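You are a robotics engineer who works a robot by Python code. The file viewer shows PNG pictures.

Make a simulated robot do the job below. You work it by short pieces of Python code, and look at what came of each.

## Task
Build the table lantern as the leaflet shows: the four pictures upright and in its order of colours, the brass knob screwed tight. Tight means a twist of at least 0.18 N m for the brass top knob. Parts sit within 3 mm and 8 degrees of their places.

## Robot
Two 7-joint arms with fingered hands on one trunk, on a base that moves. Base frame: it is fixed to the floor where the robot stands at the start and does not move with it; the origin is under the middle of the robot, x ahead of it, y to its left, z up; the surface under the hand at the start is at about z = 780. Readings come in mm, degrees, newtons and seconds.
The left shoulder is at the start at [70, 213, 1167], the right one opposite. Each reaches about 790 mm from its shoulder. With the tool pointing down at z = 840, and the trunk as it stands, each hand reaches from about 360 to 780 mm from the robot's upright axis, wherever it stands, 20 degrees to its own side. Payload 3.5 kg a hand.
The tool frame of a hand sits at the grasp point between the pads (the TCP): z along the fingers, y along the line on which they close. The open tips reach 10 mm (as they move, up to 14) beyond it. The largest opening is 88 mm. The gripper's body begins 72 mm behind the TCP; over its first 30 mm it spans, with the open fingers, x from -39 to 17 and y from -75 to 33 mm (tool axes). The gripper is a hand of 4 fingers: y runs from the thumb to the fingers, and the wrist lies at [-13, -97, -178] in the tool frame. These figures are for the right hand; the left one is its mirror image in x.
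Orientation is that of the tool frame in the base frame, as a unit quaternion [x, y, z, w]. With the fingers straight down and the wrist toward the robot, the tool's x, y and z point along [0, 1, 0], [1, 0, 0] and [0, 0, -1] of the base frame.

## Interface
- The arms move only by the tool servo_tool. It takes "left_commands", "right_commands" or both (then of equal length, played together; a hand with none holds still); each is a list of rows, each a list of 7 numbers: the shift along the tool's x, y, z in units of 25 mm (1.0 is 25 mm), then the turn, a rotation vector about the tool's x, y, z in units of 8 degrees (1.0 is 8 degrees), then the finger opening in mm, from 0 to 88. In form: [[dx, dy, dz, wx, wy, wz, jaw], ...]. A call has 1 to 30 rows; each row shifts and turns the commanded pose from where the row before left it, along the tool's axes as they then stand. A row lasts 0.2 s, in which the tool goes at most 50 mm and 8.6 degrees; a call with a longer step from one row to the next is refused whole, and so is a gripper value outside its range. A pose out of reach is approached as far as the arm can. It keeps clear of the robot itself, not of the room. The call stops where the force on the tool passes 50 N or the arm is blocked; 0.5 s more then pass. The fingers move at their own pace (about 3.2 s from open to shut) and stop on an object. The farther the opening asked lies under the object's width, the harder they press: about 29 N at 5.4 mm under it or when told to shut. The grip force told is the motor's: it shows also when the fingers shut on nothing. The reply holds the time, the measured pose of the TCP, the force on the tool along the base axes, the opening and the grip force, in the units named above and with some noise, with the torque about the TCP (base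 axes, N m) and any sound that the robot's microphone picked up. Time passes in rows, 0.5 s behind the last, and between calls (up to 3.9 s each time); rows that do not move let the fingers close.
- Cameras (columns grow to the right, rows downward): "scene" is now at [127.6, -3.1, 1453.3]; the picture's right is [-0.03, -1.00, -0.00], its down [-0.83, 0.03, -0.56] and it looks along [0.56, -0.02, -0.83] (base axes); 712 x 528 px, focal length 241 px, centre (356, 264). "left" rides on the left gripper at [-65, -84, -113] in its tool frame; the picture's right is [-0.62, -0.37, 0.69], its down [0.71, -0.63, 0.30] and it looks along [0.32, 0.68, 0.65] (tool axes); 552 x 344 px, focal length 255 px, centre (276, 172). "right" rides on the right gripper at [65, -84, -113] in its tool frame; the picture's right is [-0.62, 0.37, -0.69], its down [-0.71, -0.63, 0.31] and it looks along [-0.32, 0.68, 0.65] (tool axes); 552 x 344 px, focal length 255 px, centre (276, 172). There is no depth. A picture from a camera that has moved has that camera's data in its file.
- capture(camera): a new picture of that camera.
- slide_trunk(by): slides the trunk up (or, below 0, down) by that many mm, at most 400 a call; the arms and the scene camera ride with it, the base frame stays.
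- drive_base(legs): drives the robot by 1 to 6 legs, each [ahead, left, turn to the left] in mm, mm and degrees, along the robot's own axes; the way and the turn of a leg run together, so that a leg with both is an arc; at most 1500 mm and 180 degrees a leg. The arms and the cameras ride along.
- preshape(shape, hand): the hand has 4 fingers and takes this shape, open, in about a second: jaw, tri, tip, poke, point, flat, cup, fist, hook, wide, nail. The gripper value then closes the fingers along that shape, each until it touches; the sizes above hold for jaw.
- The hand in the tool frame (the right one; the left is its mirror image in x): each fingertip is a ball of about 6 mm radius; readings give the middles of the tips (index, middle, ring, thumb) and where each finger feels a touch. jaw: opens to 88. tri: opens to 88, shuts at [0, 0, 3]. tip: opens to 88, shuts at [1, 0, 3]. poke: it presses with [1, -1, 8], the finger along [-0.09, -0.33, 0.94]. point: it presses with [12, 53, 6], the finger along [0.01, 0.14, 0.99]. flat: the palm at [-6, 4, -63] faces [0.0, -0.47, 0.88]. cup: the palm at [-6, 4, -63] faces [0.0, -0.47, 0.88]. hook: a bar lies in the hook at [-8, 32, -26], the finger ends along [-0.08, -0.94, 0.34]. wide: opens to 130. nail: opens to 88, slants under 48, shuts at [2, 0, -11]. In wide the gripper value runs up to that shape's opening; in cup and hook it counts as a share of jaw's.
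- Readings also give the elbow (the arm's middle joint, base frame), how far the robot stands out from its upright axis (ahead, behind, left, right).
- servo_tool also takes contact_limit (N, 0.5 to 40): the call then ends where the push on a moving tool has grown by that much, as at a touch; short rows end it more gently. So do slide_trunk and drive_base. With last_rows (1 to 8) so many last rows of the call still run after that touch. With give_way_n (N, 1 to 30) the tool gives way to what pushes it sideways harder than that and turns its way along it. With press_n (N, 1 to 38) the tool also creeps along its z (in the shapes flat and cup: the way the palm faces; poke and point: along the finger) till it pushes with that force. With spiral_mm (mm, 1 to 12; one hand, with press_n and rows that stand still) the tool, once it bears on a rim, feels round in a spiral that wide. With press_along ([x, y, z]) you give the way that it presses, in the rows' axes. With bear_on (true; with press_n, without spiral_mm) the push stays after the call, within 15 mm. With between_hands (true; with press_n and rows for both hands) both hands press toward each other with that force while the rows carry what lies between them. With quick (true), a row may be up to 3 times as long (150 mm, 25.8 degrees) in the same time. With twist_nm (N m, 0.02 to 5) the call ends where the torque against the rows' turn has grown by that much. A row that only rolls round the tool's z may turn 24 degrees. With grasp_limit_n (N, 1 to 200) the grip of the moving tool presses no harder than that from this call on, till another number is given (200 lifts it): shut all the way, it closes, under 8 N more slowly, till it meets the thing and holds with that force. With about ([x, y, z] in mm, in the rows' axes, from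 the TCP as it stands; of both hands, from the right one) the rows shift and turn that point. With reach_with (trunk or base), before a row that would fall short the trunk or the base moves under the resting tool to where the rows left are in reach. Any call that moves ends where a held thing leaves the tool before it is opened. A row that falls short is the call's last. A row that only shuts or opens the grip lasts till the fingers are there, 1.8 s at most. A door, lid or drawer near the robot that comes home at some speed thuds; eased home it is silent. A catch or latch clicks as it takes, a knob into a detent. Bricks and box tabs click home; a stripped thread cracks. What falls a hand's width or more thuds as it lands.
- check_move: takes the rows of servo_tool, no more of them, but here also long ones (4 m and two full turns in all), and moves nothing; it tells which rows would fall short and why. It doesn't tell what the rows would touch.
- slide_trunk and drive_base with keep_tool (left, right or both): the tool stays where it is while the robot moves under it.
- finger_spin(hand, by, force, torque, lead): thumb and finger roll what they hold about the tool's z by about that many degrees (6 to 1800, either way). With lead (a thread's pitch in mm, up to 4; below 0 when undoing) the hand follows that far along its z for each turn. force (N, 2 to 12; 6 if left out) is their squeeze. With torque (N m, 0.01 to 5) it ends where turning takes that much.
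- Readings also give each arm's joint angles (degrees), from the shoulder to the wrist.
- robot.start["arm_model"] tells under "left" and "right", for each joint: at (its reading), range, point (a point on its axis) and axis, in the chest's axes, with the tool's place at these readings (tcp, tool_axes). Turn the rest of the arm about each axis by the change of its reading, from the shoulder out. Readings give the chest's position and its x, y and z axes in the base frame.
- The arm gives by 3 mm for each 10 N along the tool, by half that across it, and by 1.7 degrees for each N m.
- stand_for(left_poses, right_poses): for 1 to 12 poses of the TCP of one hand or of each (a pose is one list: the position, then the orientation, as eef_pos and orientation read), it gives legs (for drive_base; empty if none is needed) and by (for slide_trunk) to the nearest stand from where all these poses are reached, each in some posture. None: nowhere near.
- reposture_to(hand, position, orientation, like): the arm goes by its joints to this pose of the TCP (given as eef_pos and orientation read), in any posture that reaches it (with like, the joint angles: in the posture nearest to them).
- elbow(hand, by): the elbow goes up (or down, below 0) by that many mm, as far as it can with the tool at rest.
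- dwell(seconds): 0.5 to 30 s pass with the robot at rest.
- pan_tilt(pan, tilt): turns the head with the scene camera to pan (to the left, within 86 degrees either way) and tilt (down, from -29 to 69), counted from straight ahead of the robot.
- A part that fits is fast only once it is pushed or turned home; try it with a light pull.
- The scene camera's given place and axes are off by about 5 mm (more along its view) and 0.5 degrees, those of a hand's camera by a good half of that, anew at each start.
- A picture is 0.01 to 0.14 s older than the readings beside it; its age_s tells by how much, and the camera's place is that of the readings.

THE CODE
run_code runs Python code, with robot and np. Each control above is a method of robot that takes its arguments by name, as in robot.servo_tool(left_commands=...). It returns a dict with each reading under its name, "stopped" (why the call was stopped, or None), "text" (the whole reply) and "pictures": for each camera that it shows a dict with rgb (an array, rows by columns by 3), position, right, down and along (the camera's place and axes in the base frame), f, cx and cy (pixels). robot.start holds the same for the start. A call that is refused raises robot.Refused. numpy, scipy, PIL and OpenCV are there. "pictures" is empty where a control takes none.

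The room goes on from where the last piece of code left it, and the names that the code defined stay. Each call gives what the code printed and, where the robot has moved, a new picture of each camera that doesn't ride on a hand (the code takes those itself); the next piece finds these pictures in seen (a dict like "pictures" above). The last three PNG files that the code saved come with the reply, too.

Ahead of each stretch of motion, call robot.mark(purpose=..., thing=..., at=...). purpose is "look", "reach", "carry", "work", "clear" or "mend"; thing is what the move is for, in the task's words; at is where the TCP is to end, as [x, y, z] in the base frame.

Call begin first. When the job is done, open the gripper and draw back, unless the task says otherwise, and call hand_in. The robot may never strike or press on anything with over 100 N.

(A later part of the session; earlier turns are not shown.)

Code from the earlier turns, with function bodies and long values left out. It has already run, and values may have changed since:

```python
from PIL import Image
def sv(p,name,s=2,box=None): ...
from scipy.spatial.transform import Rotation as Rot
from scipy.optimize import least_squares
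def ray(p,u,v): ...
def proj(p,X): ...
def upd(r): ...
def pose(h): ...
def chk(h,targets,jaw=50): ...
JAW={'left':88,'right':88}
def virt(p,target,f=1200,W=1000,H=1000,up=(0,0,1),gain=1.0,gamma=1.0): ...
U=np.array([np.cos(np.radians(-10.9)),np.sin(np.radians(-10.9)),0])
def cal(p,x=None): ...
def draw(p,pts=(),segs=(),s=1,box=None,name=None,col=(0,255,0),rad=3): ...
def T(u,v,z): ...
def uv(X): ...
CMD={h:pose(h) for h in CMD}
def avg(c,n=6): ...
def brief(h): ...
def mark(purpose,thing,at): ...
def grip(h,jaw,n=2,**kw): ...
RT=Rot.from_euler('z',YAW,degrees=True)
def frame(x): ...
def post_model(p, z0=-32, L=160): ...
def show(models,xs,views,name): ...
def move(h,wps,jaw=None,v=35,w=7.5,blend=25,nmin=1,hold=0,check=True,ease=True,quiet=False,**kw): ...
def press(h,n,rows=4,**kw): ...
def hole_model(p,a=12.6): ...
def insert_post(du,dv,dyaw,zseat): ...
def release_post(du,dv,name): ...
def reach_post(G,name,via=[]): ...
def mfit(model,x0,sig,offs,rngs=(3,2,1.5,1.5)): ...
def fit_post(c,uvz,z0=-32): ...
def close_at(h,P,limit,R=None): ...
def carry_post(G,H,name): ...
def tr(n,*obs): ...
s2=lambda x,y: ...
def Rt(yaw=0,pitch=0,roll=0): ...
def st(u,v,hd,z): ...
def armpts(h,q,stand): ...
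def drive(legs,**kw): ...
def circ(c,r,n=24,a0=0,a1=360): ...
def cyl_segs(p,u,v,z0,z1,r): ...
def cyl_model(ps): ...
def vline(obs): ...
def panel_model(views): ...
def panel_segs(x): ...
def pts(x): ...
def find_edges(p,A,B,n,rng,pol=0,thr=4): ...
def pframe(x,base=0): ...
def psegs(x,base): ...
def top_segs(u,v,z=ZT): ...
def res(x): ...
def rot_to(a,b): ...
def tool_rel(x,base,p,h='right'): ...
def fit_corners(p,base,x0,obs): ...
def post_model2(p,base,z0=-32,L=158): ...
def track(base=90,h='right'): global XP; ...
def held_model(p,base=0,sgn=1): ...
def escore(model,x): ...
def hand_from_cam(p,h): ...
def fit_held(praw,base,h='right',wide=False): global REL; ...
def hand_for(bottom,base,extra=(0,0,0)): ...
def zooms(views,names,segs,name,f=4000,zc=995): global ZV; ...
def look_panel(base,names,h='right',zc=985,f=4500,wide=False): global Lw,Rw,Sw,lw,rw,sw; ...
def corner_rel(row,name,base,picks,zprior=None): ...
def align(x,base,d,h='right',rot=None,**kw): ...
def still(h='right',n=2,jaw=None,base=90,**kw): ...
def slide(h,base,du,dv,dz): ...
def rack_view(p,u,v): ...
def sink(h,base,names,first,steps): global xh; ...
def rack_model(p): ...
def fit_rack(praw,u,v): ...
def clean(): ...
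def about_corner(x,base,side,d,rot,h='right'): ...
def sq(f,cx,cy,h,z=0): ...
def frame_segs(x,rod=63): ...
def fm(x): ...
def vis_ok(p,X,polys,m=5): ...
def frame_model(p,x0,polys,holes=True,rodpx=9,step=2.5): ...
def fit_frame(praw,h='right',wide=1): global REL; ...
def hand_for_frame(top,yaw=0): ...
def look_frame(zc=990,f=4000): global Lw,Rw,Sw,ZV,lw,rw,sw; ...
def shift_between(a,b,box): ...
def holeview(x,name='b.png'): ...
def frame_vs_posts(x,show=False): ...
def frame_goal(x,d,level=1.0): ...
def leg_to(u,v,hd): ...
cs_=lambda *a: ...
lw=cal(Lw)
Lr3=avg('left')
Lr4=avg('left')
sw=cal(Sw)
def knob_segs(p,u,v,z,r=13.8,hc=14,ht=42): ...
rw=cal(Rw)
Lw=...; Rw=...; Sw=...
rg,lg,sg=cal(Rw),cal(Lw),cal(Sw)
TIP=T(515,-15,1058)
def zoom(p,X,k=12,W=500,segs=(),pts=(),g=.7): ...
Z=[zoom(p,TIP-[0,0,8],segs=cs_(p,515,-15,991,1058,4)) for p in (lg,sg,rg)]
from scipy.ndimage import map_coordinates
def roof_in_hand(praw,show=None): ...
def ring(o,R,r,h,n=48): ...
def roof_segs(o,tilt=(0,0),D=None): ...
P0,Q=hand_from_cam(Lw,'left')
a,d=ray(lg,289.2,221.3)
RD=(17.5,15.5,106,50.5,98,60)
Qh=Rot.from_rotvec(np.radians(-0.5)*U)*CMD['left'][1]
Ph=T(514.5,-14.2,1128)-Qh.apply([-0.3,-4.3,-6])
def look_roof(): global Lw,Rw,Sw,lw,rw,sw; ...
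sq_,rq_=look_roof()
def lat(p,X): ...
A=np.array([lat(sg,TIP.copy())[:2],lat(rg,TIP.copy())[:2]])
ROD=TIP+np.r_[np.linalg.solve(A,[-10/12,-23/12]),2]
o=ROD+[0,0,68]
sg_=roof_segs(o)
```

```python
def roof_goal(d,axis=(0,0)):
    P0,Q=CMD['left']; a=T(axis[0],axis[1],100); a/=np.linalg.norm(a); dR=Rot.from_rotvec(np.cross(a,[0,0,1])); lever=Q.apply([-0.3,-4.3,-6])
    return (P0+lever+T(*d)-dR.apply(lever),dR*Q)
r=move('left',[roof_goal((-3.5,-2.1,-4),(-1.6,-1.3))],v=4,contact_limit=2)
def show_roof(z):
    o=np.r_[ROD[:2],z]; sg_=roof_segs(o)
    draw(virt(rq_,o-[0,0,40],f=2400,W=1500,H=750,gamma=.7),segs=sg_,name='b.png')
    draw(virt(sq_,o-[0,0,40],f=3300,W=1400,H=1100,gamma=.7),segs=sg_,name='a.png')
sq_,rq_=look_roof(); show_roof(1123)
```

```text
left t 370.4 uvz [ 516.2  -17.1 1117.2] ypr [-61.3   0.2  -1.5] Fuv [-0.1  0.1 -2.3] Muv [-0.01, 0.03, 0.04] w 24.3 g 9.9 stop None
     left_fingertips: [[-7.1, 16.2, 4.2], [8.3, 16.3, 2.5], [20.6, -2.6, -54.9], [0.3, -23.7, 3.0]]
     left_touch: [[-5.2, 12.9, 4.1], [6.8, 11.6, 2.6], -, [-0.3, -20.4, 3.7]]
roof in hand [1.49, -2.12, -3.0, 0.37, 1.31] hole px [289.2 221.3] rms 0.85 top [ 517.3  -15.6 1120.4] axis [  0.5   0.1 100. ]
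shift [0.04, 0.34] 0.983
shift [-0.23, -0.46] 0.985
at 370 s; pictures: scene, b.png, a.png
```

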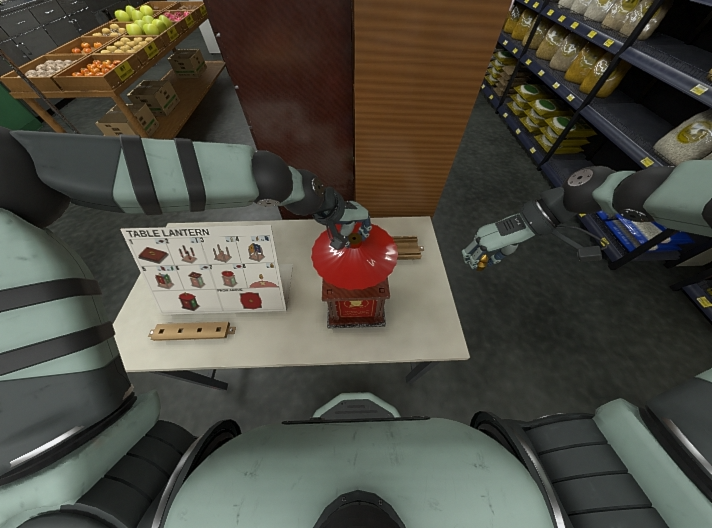

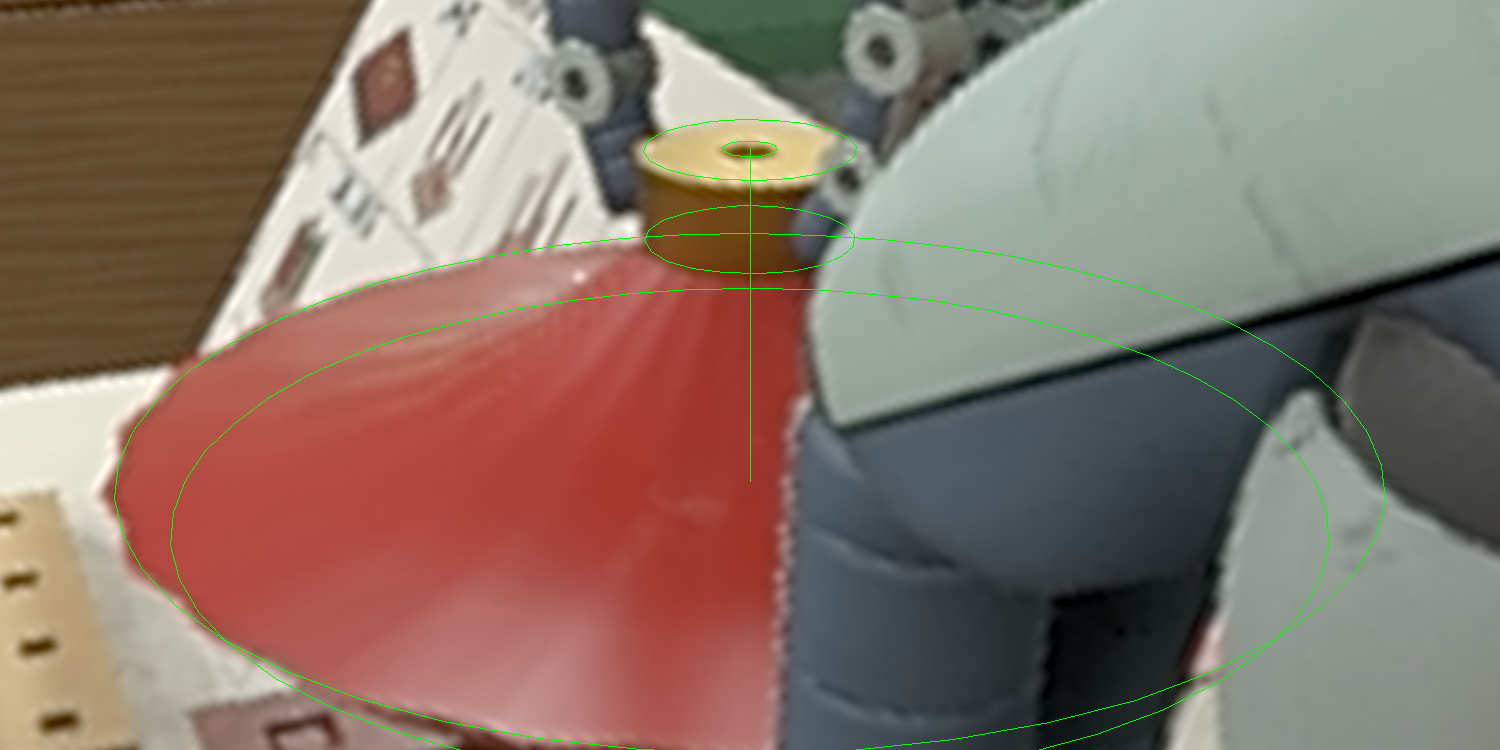

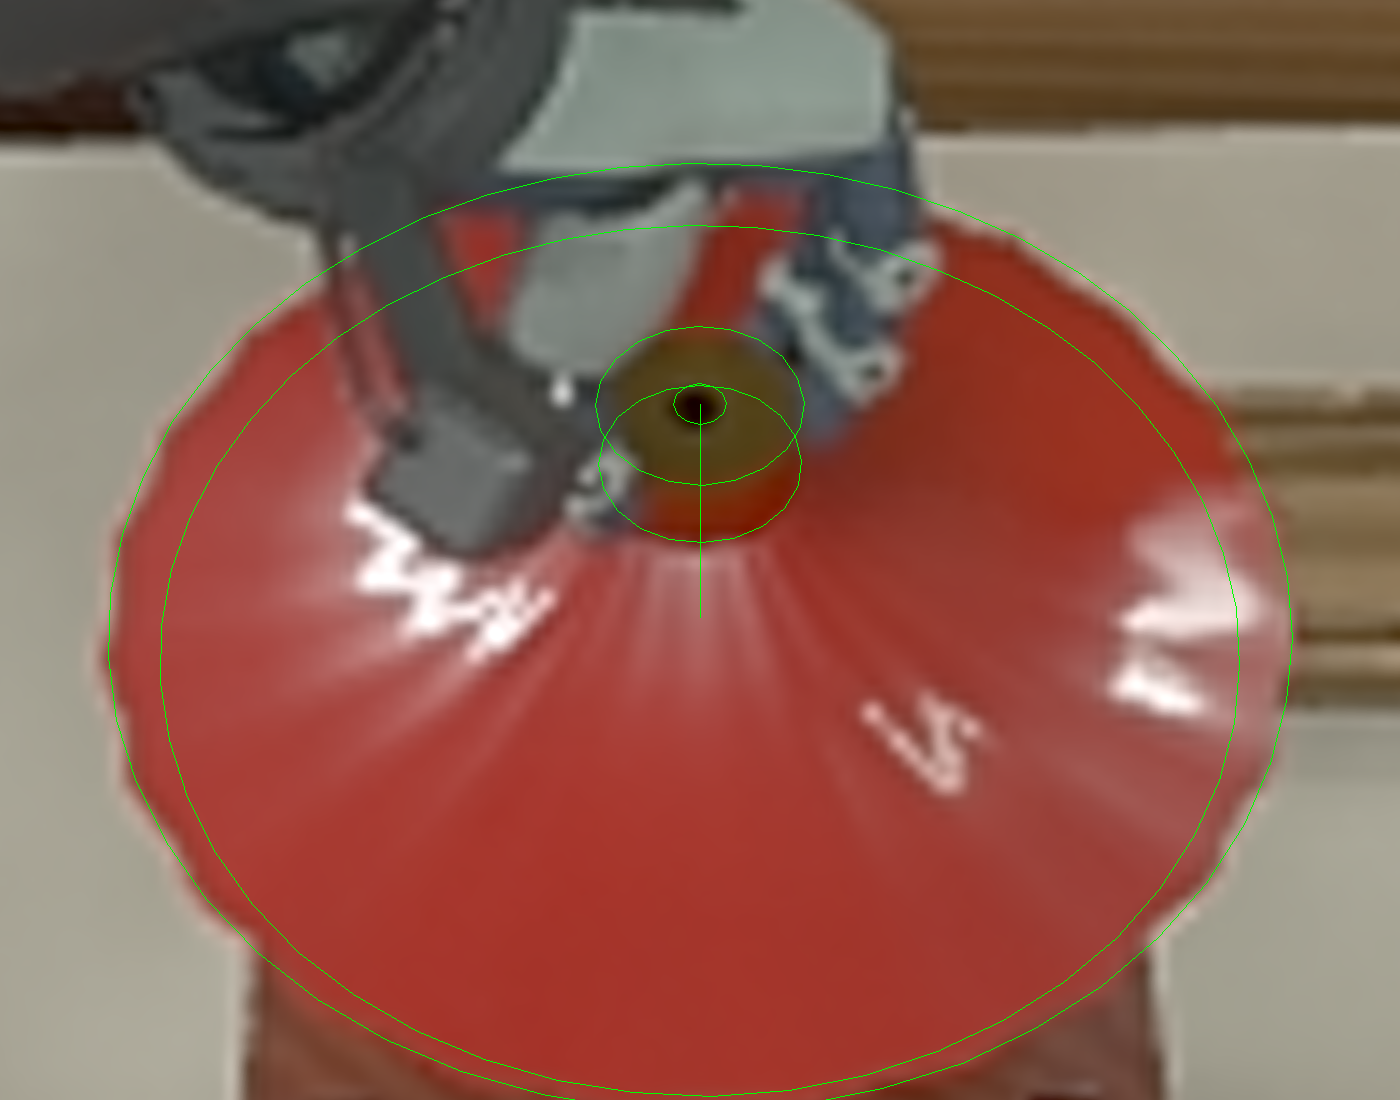

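```python
P0=CMD['left'][0]+T(0.3,-0.5,0)
r=move('left',[(P0-[0,0,2],None),(P0-[0,0,14],None)],v=3,blend=1,contact_limit=2.5)
Lw=avg('left'); x=roof_in_hand(Lw)
if not r['stopped'] and abs(x[3]-0.37)<1.5 and abs(x[4]-1.3)<1.5:
    r=move('left',[(P0-[0,0,78],None)],v=5,contact_limit=3)
sq_,rq_=look_roof(); show_roof(pose('left')[0][2]+6); sv(Lw,'c.png',2);
```

```text
left t 372.0 uvz [ 516.1  -19.  1104.2] ypr [-61.4   0.2  -1.5] Fuv [-0.3  0.3 -1.1] Muv [0.01, 0.0, 0.01] w 24.6 g 10.2 stop None
     left_fingertips: [[-7.6, 15.6, 4.5], [8.3, 16.3, 2.5], [20.6, -2.6, -54.9], [0.3, -23.7, 3.0]]
     left_touch: [[-4.9, 12.3, 4.2], [7.8, 12.1, 2.8], -, [0.5, -20.5, 3.5]]
roof in hand [1.67, -2.02, -2.81, 0.3, 2.1] hole px [289.1 221.4] rms 0.67 top [ 517.4  -15.8 1105.4] axis [ -0.6  -0.7 100. ]
left t 375.6 uvz [ 515.9  -19.9 1044.2] ypr [-61.4   0.2  -1.5] Fuv [-0.2  0.4 -1.4] Muv [0.03, -0.0, -0.02] w 25.1 g 9.5 stop stopped in row 15 (left hand): the force on the tool changed by as much as was asked; the commanded pose now lies on the row's line, as far along as the tool got
     left_fingertips: [[-6.9, 14.9, 3.5], [6.1, 16.0, 2.9], [20.6, -2.6, -54.9], [-0.2, -25.3, 2.9]]
     left_touch: [[-4.2, 13.0, 2.6], [6.1, 12.0, 3.6], -, [2.0, -20.9, 2.9]]
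     stopped in row 15 (left hand): the force on the tool changed by as much as was asked; the commanded pose now lies on the row's line, as far along as the tool got
roof in hand [-0.08, 1.23, -0.59, 0.12, 3.16] hole px [291.3 215.9] rms 0.67 top [ 517.4  -20.3 1045. ] axis [ -2.1  -1.7 100. ]
shift [0.09, 0.29] 0.983
shift [-0.31, -0.51] 0.984
at 376 s; pictures: scene, b.png, a.png, c.png
```

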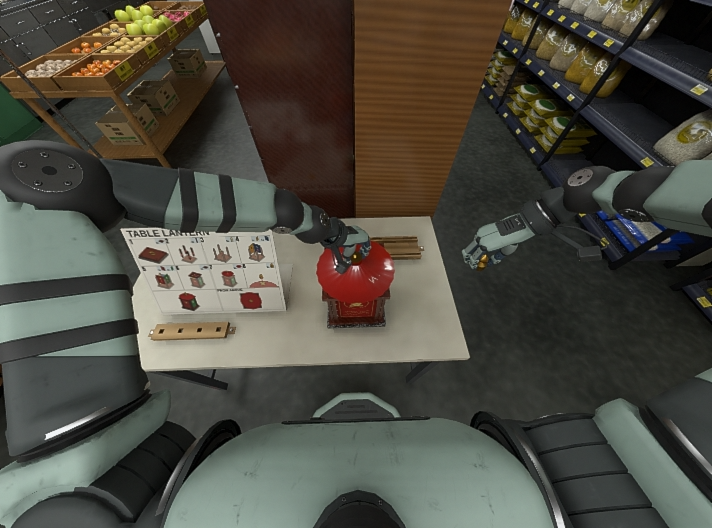

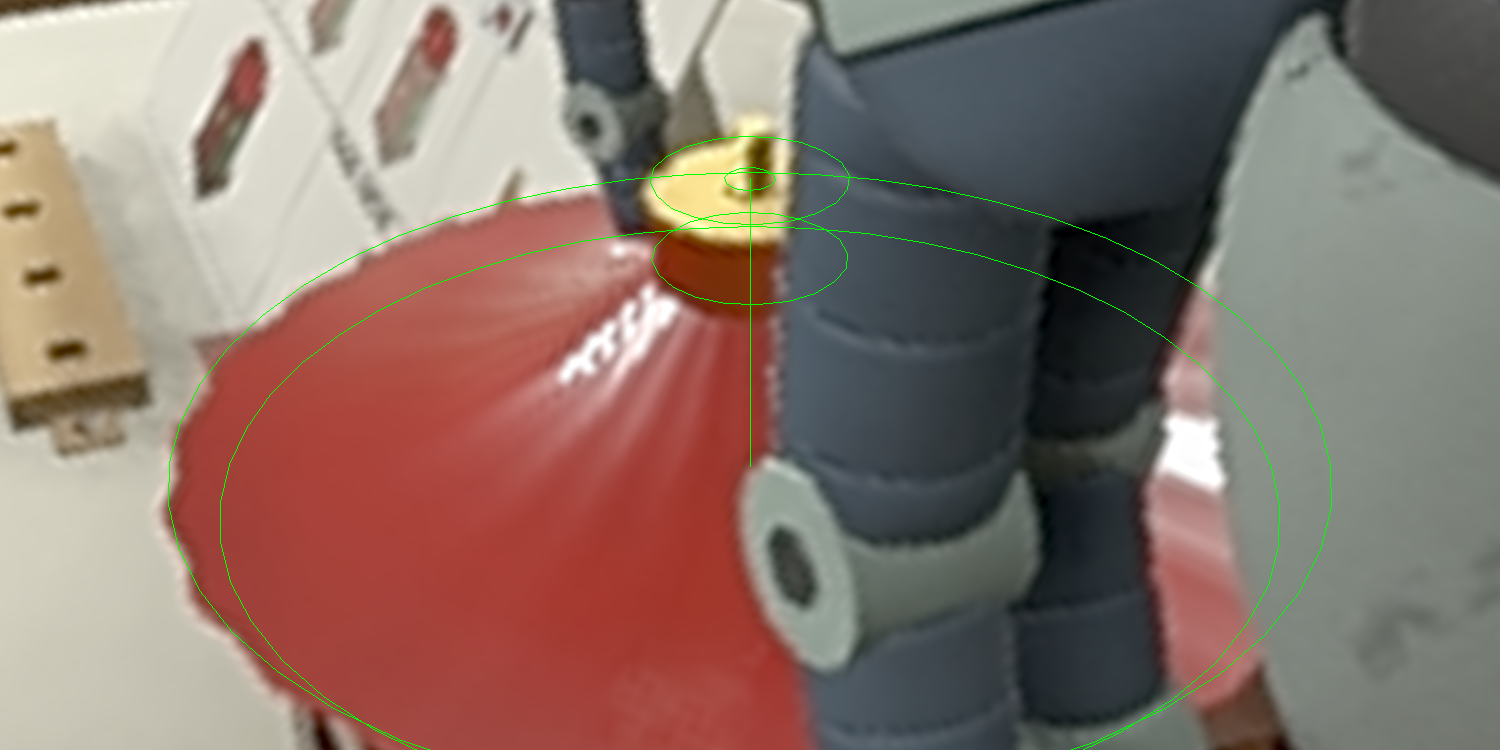

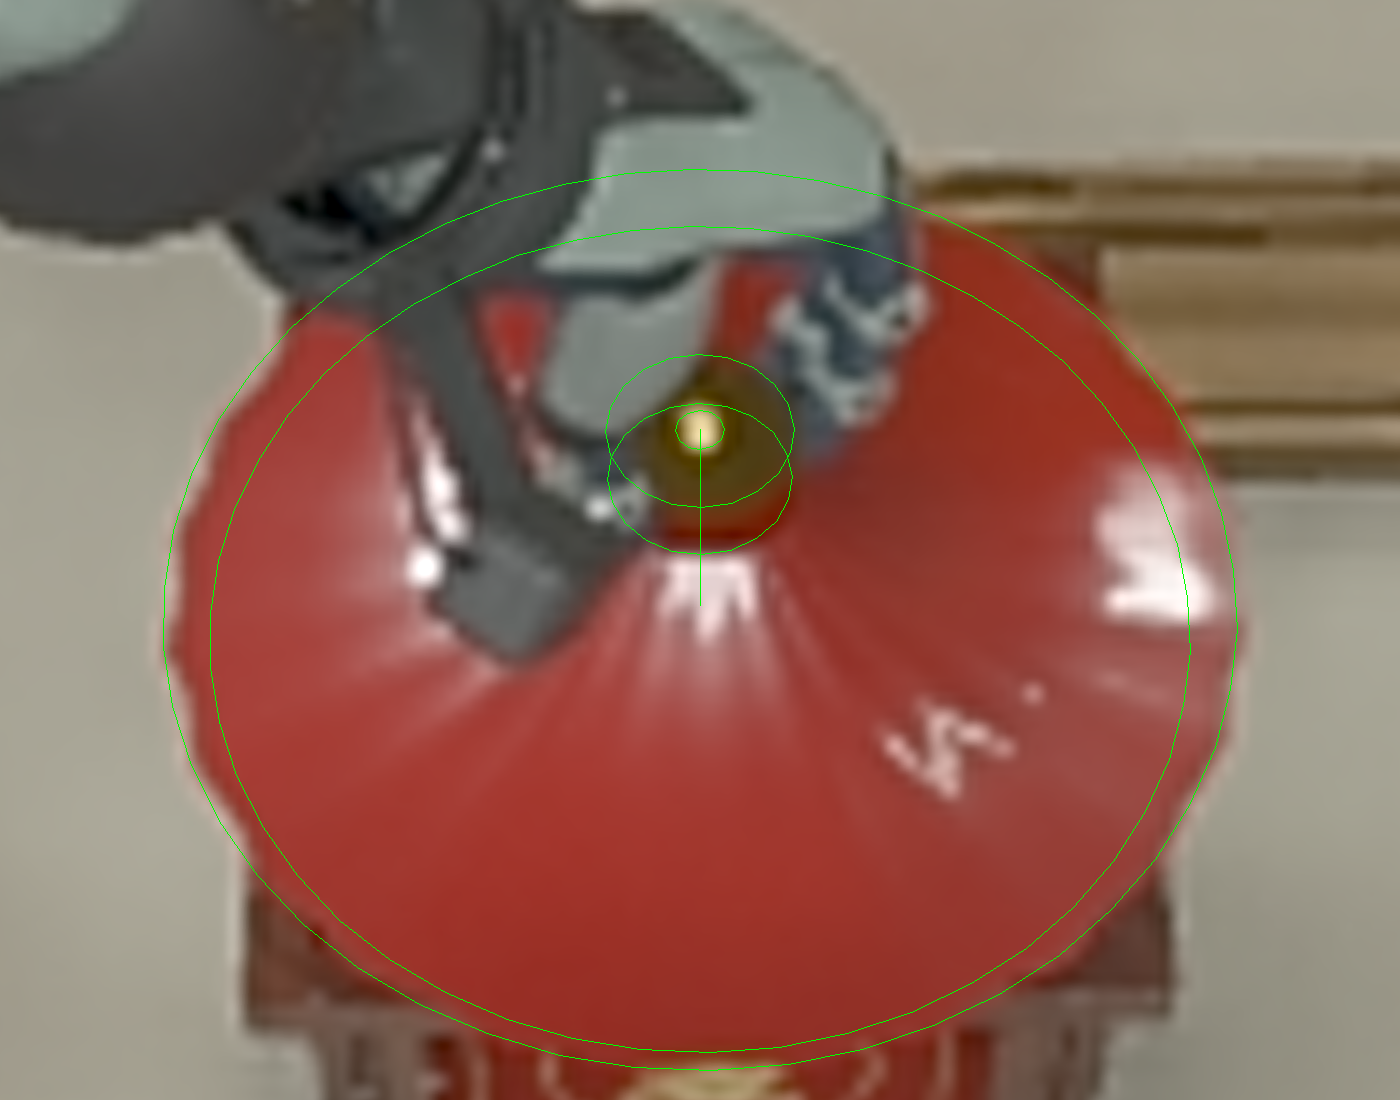

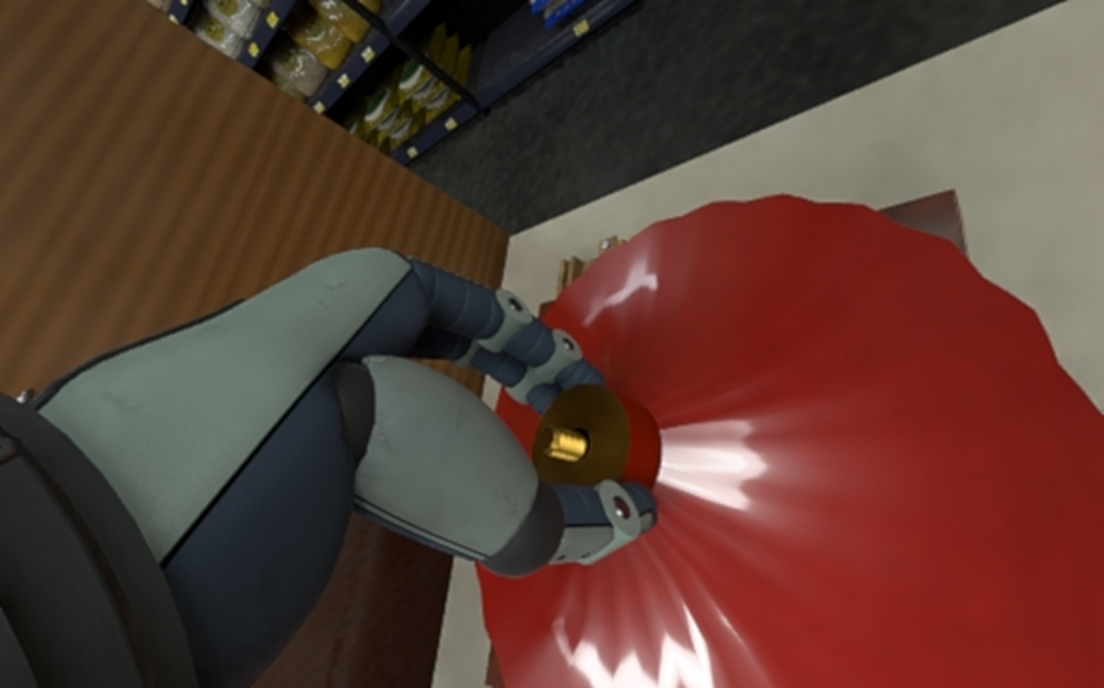

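```python
mark('clear','roof',T(430,215,1030))
grip('left',56,1)
CMD['left']=(pose('left')[0],CMD['left'][1]); P0=CMD['left'][0]
r=move('left',[(P0+[0,0,52],None),(T(480,90,1090),Rt(-65)),(T(430,215,1030),Rt(-76))],v=28,blend=22)
Rw=avg('right',10); Lw=avg('left',10); Sw=avg('scene',10); rw,lw,sw=cal(Rw),cal(Lw),cal(Sw)
lh,sh_=lw,sw
sv(Lw,'b.png',2)
Z=[zoom(p,ROD-[0,0,10],k=11,W=560,segs=cs_(p,*uv(ROD)[:2],1048.5,1060,4)+cs_(p,*uv(ROD)[:2],1033,1048.5,17.5)) for p in (lw,sw,rw)]
Image.fromarray(np.hstack([z[1] for z in Z])).save('a.png')
for y0,y1 in ((130,-20),(115,-30)):
    print(chk('right',[(T(513,-14,1100),Rt(y0)),(T(513,-14,1070),Rt(y0)),(T(513,-14,1070),Rt((y0+y1)/2)),(T(513,-14,1070),Rt(y1))])['text'])
```

```text
left t 377.3 uvz [ 515.4  -19.8 1044. ] ypr [-61.4   0.2  -1.5] Fuv [-0.2  0.9 -0.1] Muv [0.01, -0.02, 0.0] w 57.3 g 0.0 stop None
     left_mean force: [-0.17, -0.06, -0.18]
     left_fingertips: [[-7.2, 33.2, 4.4], [7.1, 34.6, 4.1], [20.8, -5.3, -46.9], [-0.5, -34.9, 2.9]]
left t 381.1 uvz [ 431.   214.5 1030.7] ypr [-86.8   0.2  -0. ] Fuv [0.1 0.9 0.2] Muv [-0.02, 0.01, 0.04] w 57.1 g 0.1 stop None
     left_fingertips: [[-7.2, 33.2, 4.4], [7.1, 34.6, 4.1], [20.8, -5.3, -46.9], [-0.5, -34.9, 2.9]]
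every row is in reach
right fingertips at the last pose, as now bent (base frame): [[516.0, -111.0, 1067.0], [511.0, -126.0, 1068.0], [487.0, -127.0, 1126.0], [486.0, -101.0, 1068.0]]
every row is in reach
right fingertips at the last pose, as now bent (base frame): [[516.0, -113.0, 1067.0], [508.0, -127.0, 1068.0], [484.0, -124.0, 1126.0], [487.0, -99.0, 1068.0]]
at 381 s; pictures: scene, b.png, a.png
```

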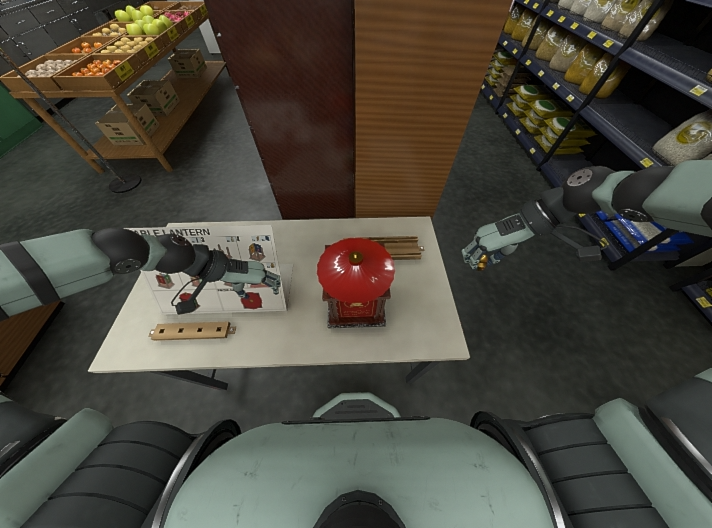

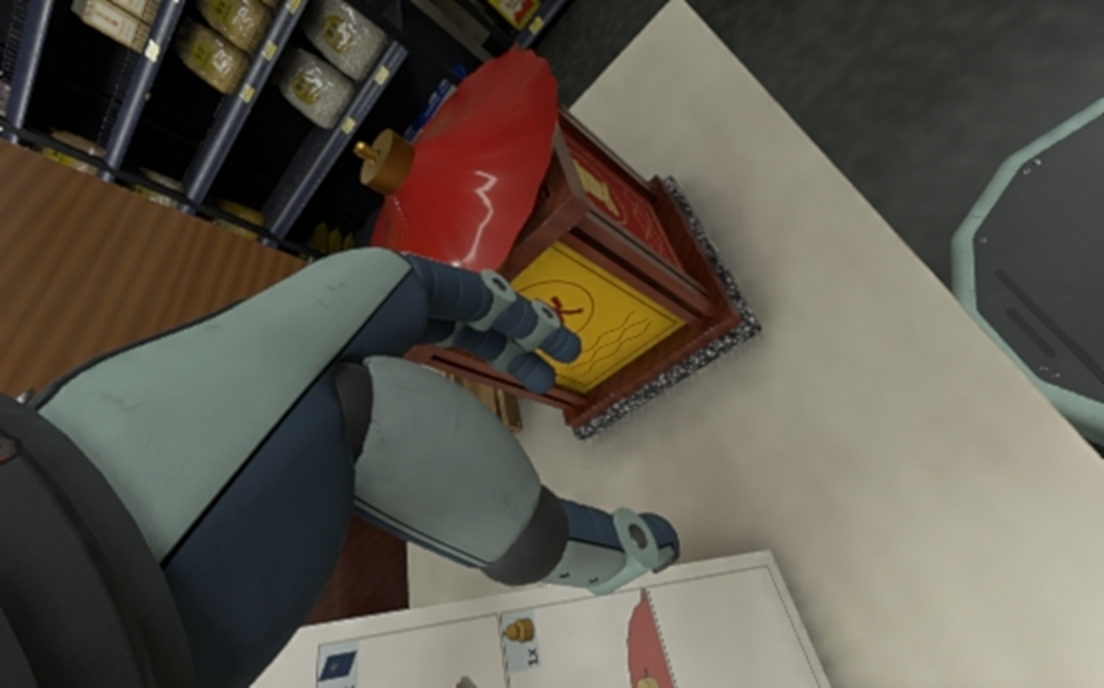

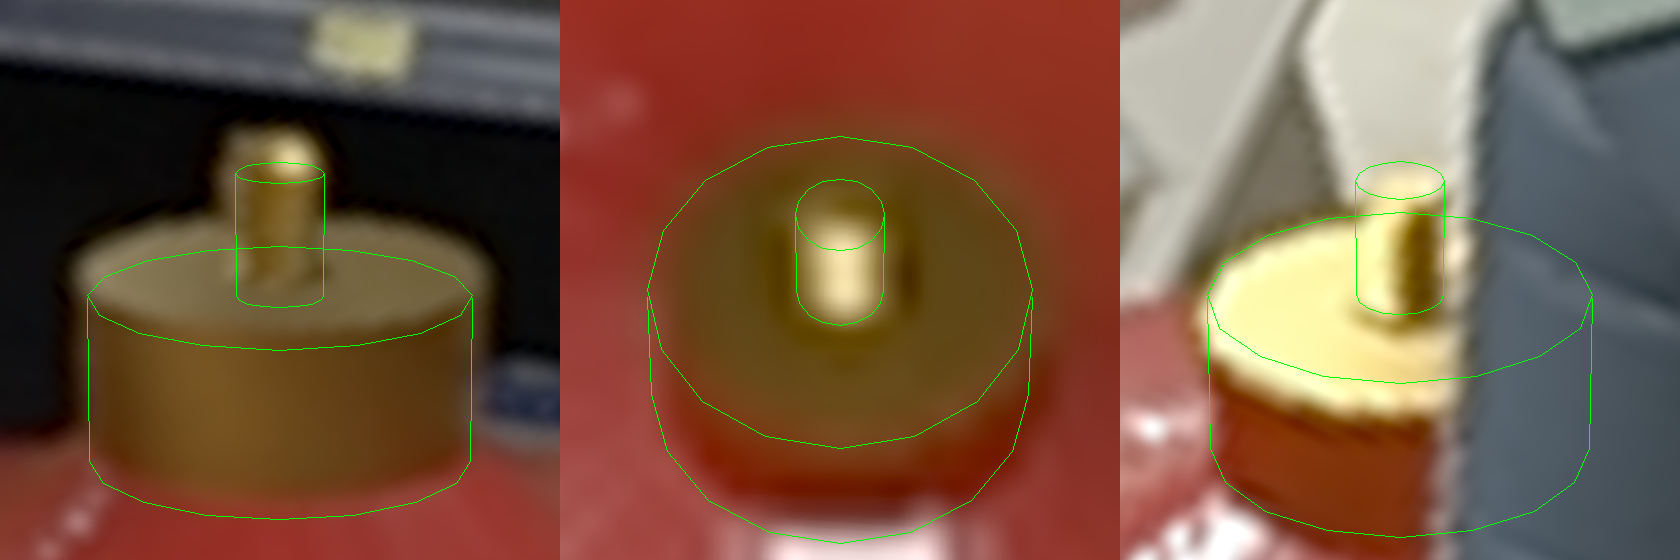

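```python
KB=np.array([0,-3,11.5])
mark('carry','brass knob',T(513,-11,1070))
Q=Rt(92); P=np.r_[ROD[:2],1070]-Q.apply(KB)
r=move('right',[(P+T(0,-15,22),Q),(P,Q)],v=28,blend=18)
def look_knob(zb,k=11,tilt=None):
    global Rw,Lw,Sw,rw,lw,sw
    Rw=avg('right',8); Lw=avg('left',8); Sw=avg('scene',8); rw,lw,sw=cal(Rw),cal(Lw),cal(Sw); out=[]
    for p,ref,box,dx in ((lw,lh,(292,130,385,222),-6/11),(sw,sh_,(322,308,392,335),1/11)):
        sh,cc=shift_between(ref,p,box); print('shift',np.round(sh,2).tolist(),cc)
        q=dict(ref); q['rgb']=p['rgb']; q['cx']=ref['cx']+sh[0]; q['cy']=ref['cy']+sh[1]
        c=uv(ROD+lat(ref,ROD.copy())*dx); dz=2.7 if ref is lh else 0
        out.append(zoom(q,T(c[0],c[1],1068),k=k,W=760,segs=knob_segs(q,c[0],c[1],zb+dz,ht=39.5)+cs_(q,c[0],c[1],1033+dz,1048.5+dz,18))[1][:,110:650])
    P0,Q=hand_from_cam(Rw,'right'); b=uv(P0+Q.apply(KB)); print('knob bottom by cam',b)
    out.append(zoom(rw,T(*b),k=k,W=760,segs=knob_segs(rw,*b,ht=39.5)+cs_(rw,b[0],b[1],b[2]-(zb-1033),b[2]-(zb-1048.5),18))[1][:,110:650])
    Image.fromarray(np.hstack(out)).save('a.png')
look_knob(1070)
```

```text
right t 384.8 uvz [ 512.9   -9.  1078.4] ypr [81.1 -0.1  0.1] Fuv [-0.3  0.3  0. ] Muv [0.0, 0.03, 0.03] w 20.2 g 7.3 stop None
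     right_fingertips: [[8.2, 13.4, 2.6], [-8.0, 15.5, 3.1], [-20.9, -4.5, -54.7], [-0.3, -17.7, 1.6]]
     right_touch: [[5.4, 10.7, 2.9], [-7.4, 11.6, 2.9], -, [0.3, -13.2, 1.7]]
shift [-0.16, -0.54] 0.994
shift [0.27, 0.13] 0.987
knob bottom by cam [ 513.4  -13.1 1064.7]
at 385 s; pictures: scene, a.png
```

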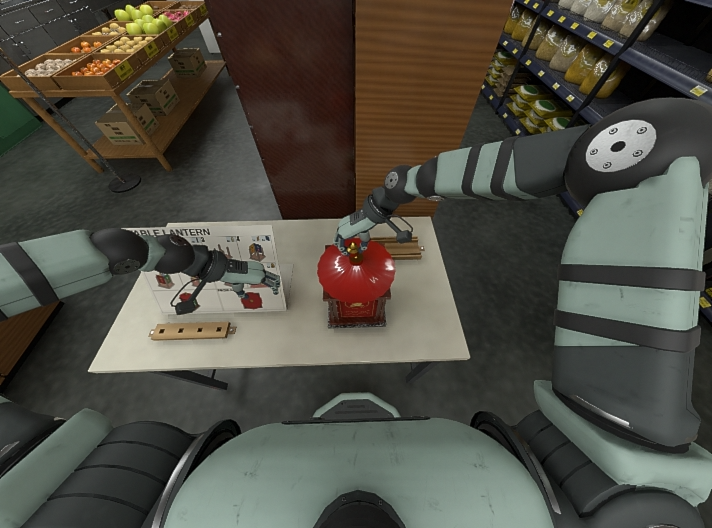

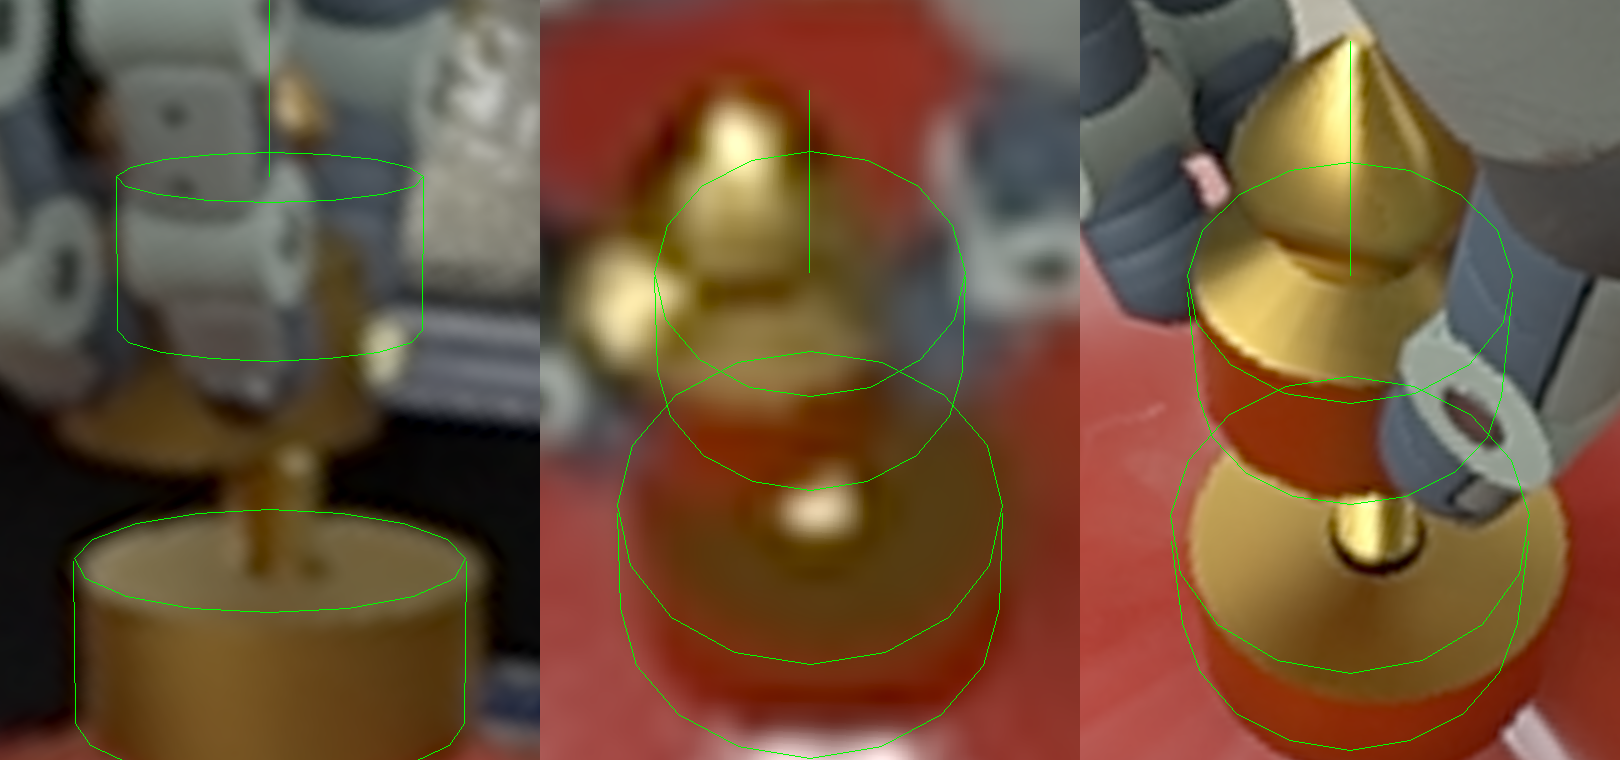

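```python
P0=CMD['right'][0]
r=move('right',[(P0+T(-0.2,-0.7,2),None),(P0+T(-1.85,-6.2,2),None)],v=3,blend=1)
look_knob(1063)
```

```text
right t 386.1 uvz [ 512.4  -15.7 1081.2] ypr [81.1 -0.2  0.1] Fuv [-0.6 -0.1 -0.7] Muv [-0.01, -0.01, 0.02] w 20.2 g 7.1 stop None
     right_fingertips: [[8.2, 13.4, 2.6], [-8.0, 15.5, 3.1], [-20.9, -4.5, -54.7], [-0.3, -17.7, 1.6]]
     right_touch: [[5.1, 10.5, 3.4], [-8.1, 11.8, 2.9], -, [0.1, -13.7, 2.0]]
shift [-0.23, -0.49] 0.994
shift [0.26, 0.1] 0.989
knob bottom by cam [ 511.1  -19.  1070.2]
at 386 s; pictures: scene, a.png
```

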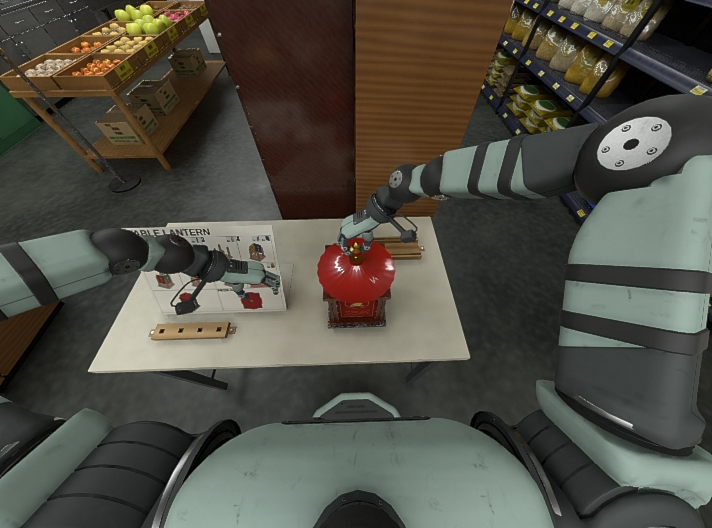

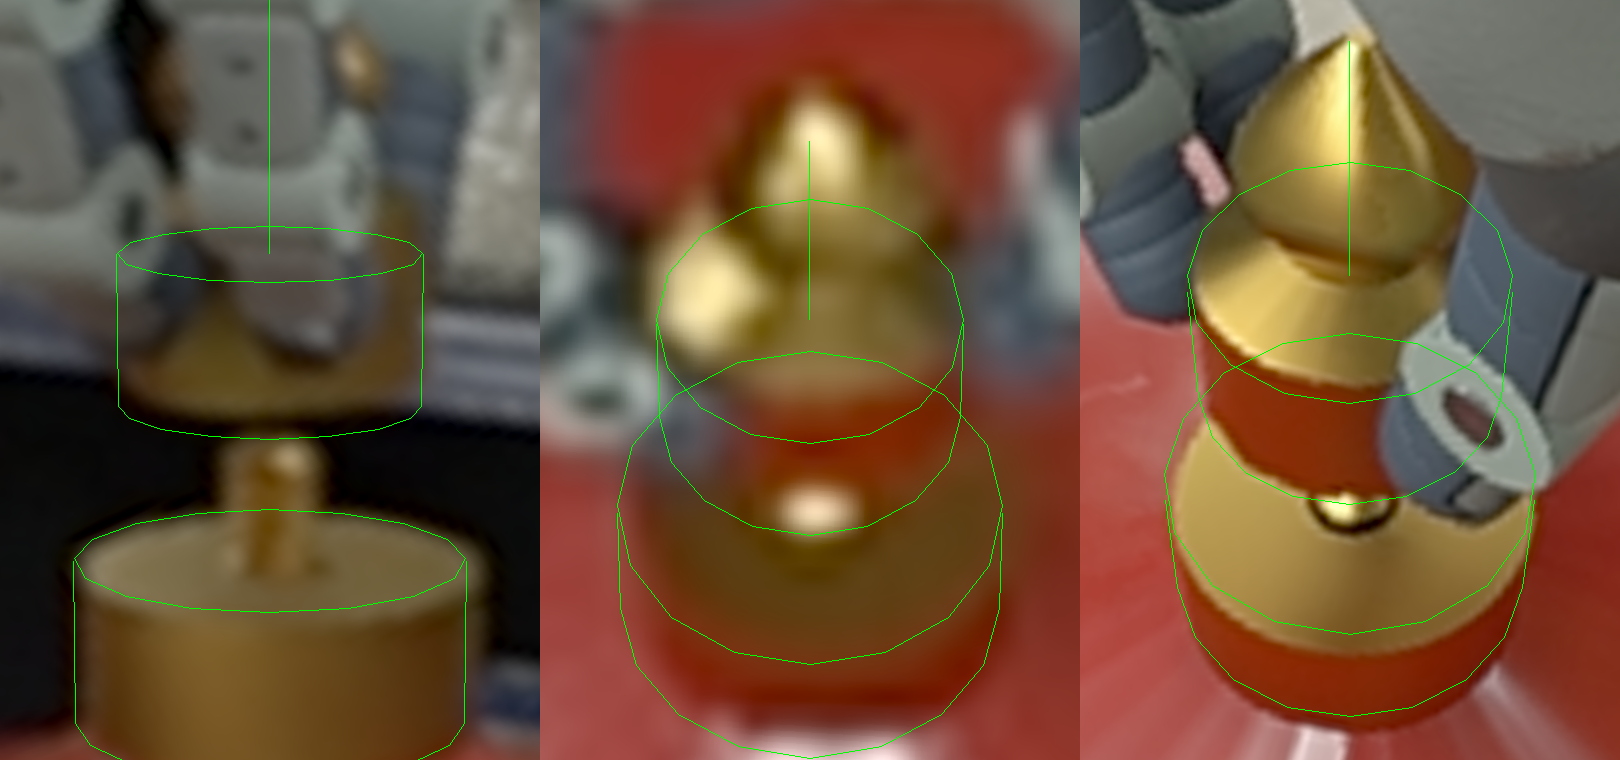

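```python
P0=CMD['right'][0]
r=move('right',[(P0+T(0.3,0.4,-2),None),(P0+T(0.3,0.4,-15),None)],v=2,blend=1,contact_limit=2.5)
print(uv(CMD['right'][0]-P0))
look_knob(1065+CMD['right'][0][2]-P0[2])
```

```text
right t 388.9 uvz [ 513.   -14.5 1067.8] ypr [81.2 -0.1  0.1] Fuv [-1.4 -1.3 -0.4] Muv [0.0, -0.02, -0.02] w 20.6 g 7.2 stop stopped in row 10 (right hand): the force on the tool changed by as much as was asked; the commanded pose now lies on the row's line, as far along as the tool got
     right_fingertips: [[8.2, 13.4, 2.6], [-8.0, 15.5, 3.1], [-20.9, -4.5, -54.7], [-0.3, -17.7, 1.6]]
     right_touch: [[5.9, 9.9, 2.8], [-7.8, 12.7, 3.4], -, [-0.5, -14.1, 1.7]]
     stopped in row 10 (right hand): the force on the tool changed by as much as was asked; the commanded pose now lies on the row's line, as far along as the tool got
[  0.3   0.4 -13.4]
shift [-0.22, -0.48] 0.994
shift [0.25, 0.07] 0.989
knob bottom by cam [ 512.2  -19.5 1055.6]
at 389 s; pictures: scene, a.png
```

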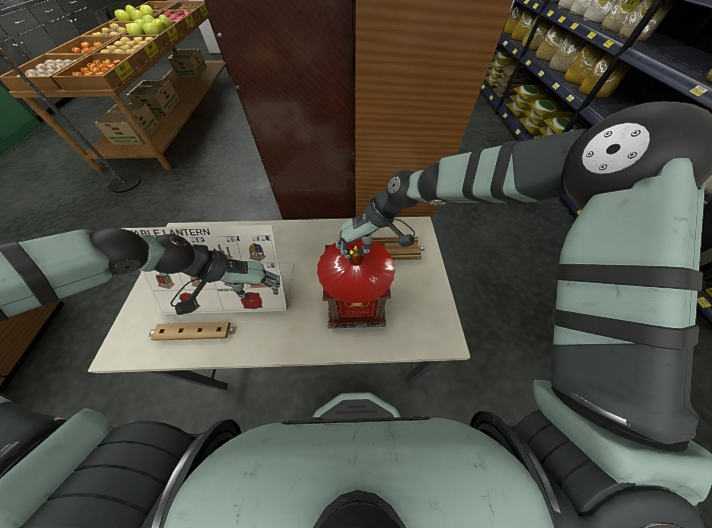

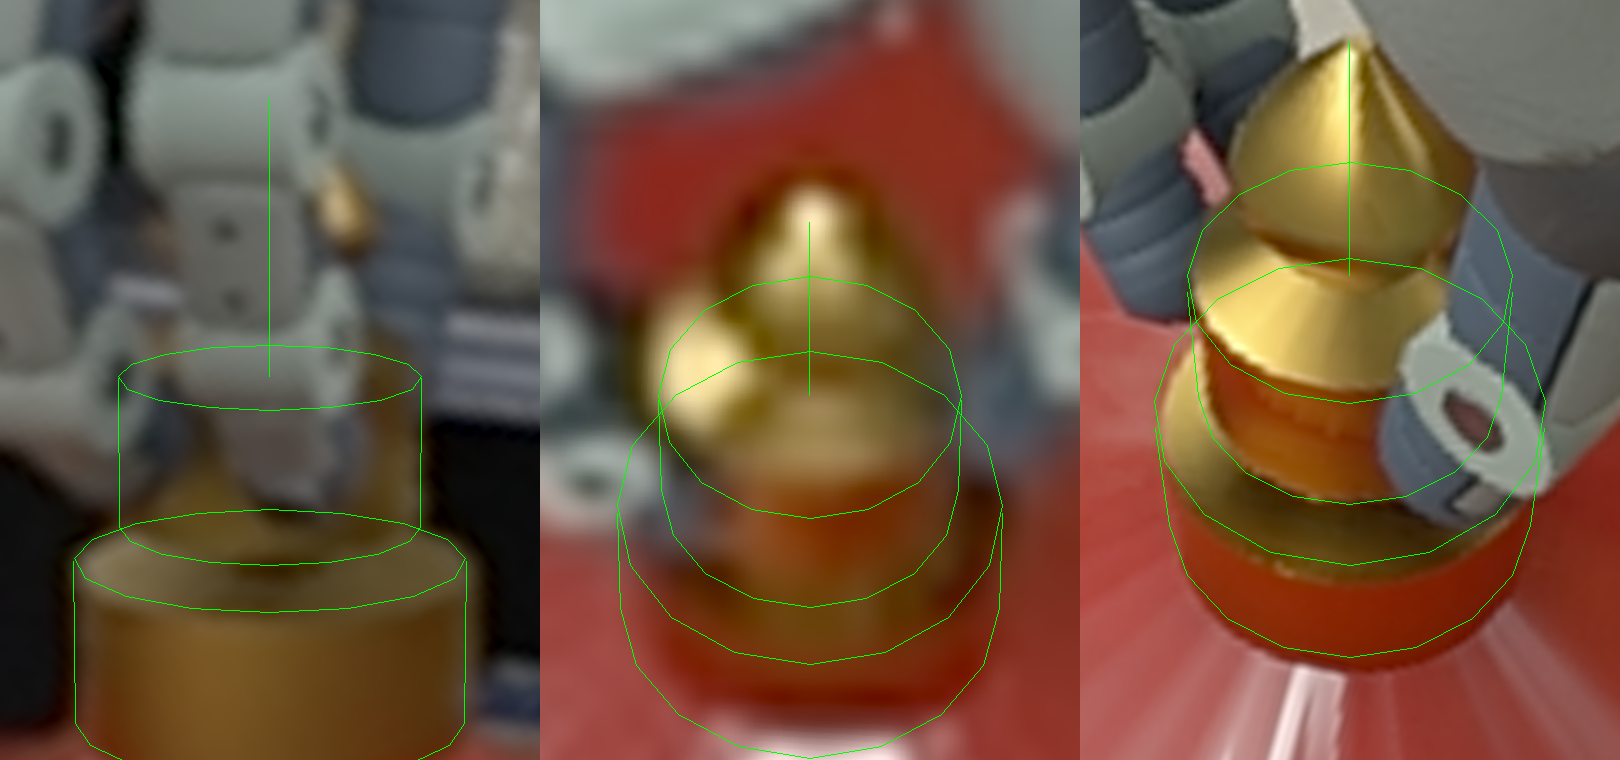

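```python
mark('work','brass knob',T(513,-15,1064))
def wrist_turn(deg,step=7.5,ax=(-1,-2,0),jaw=0,dz=0,**kw):
    n=int(np.ceil(abs(deg)/step)); rows=[[0,0,dz/n/25,0,0,deg/n/8,jaw]]*n
    r=upd(robot.servo_tool(right_commands=rows,about=list(ax),**kw)); JAW['right']=jaw; CMD['right']=pose('right'); brief('right'); return r
r=wrist_turn(75,press_n=2,twist_nm=0.15)
look_knob(1051.5)
```

```text
right t 391.4 uvz [ 515.5  -14.8 1067.5] ypr [6.2 0.2 0.1] Fuv [0.7 1.  0.2] Muv [-0.02, -0.0, -0.01] w 20.7 g 6.6 stop None
     right_fingertips: [[8.2, 13.4, 2.6], [-8.0, 15.5, 3.1], [-20.9, -4.5, -54.7], [-0.3, -17.7, 1.6]]
     right_touch: [[5.2, 10.3, 3.2], [-7.9, 12.5, 2.9], -, [0.4, -13.7, 1.8]]
shift [-0.38, -0.73] 0.994
shift [0.46, 0.03] 0.99
knob bottom by cam [ 513.4  -15.7 1056.5]
at 391 s; pictures: scene, a.png
```

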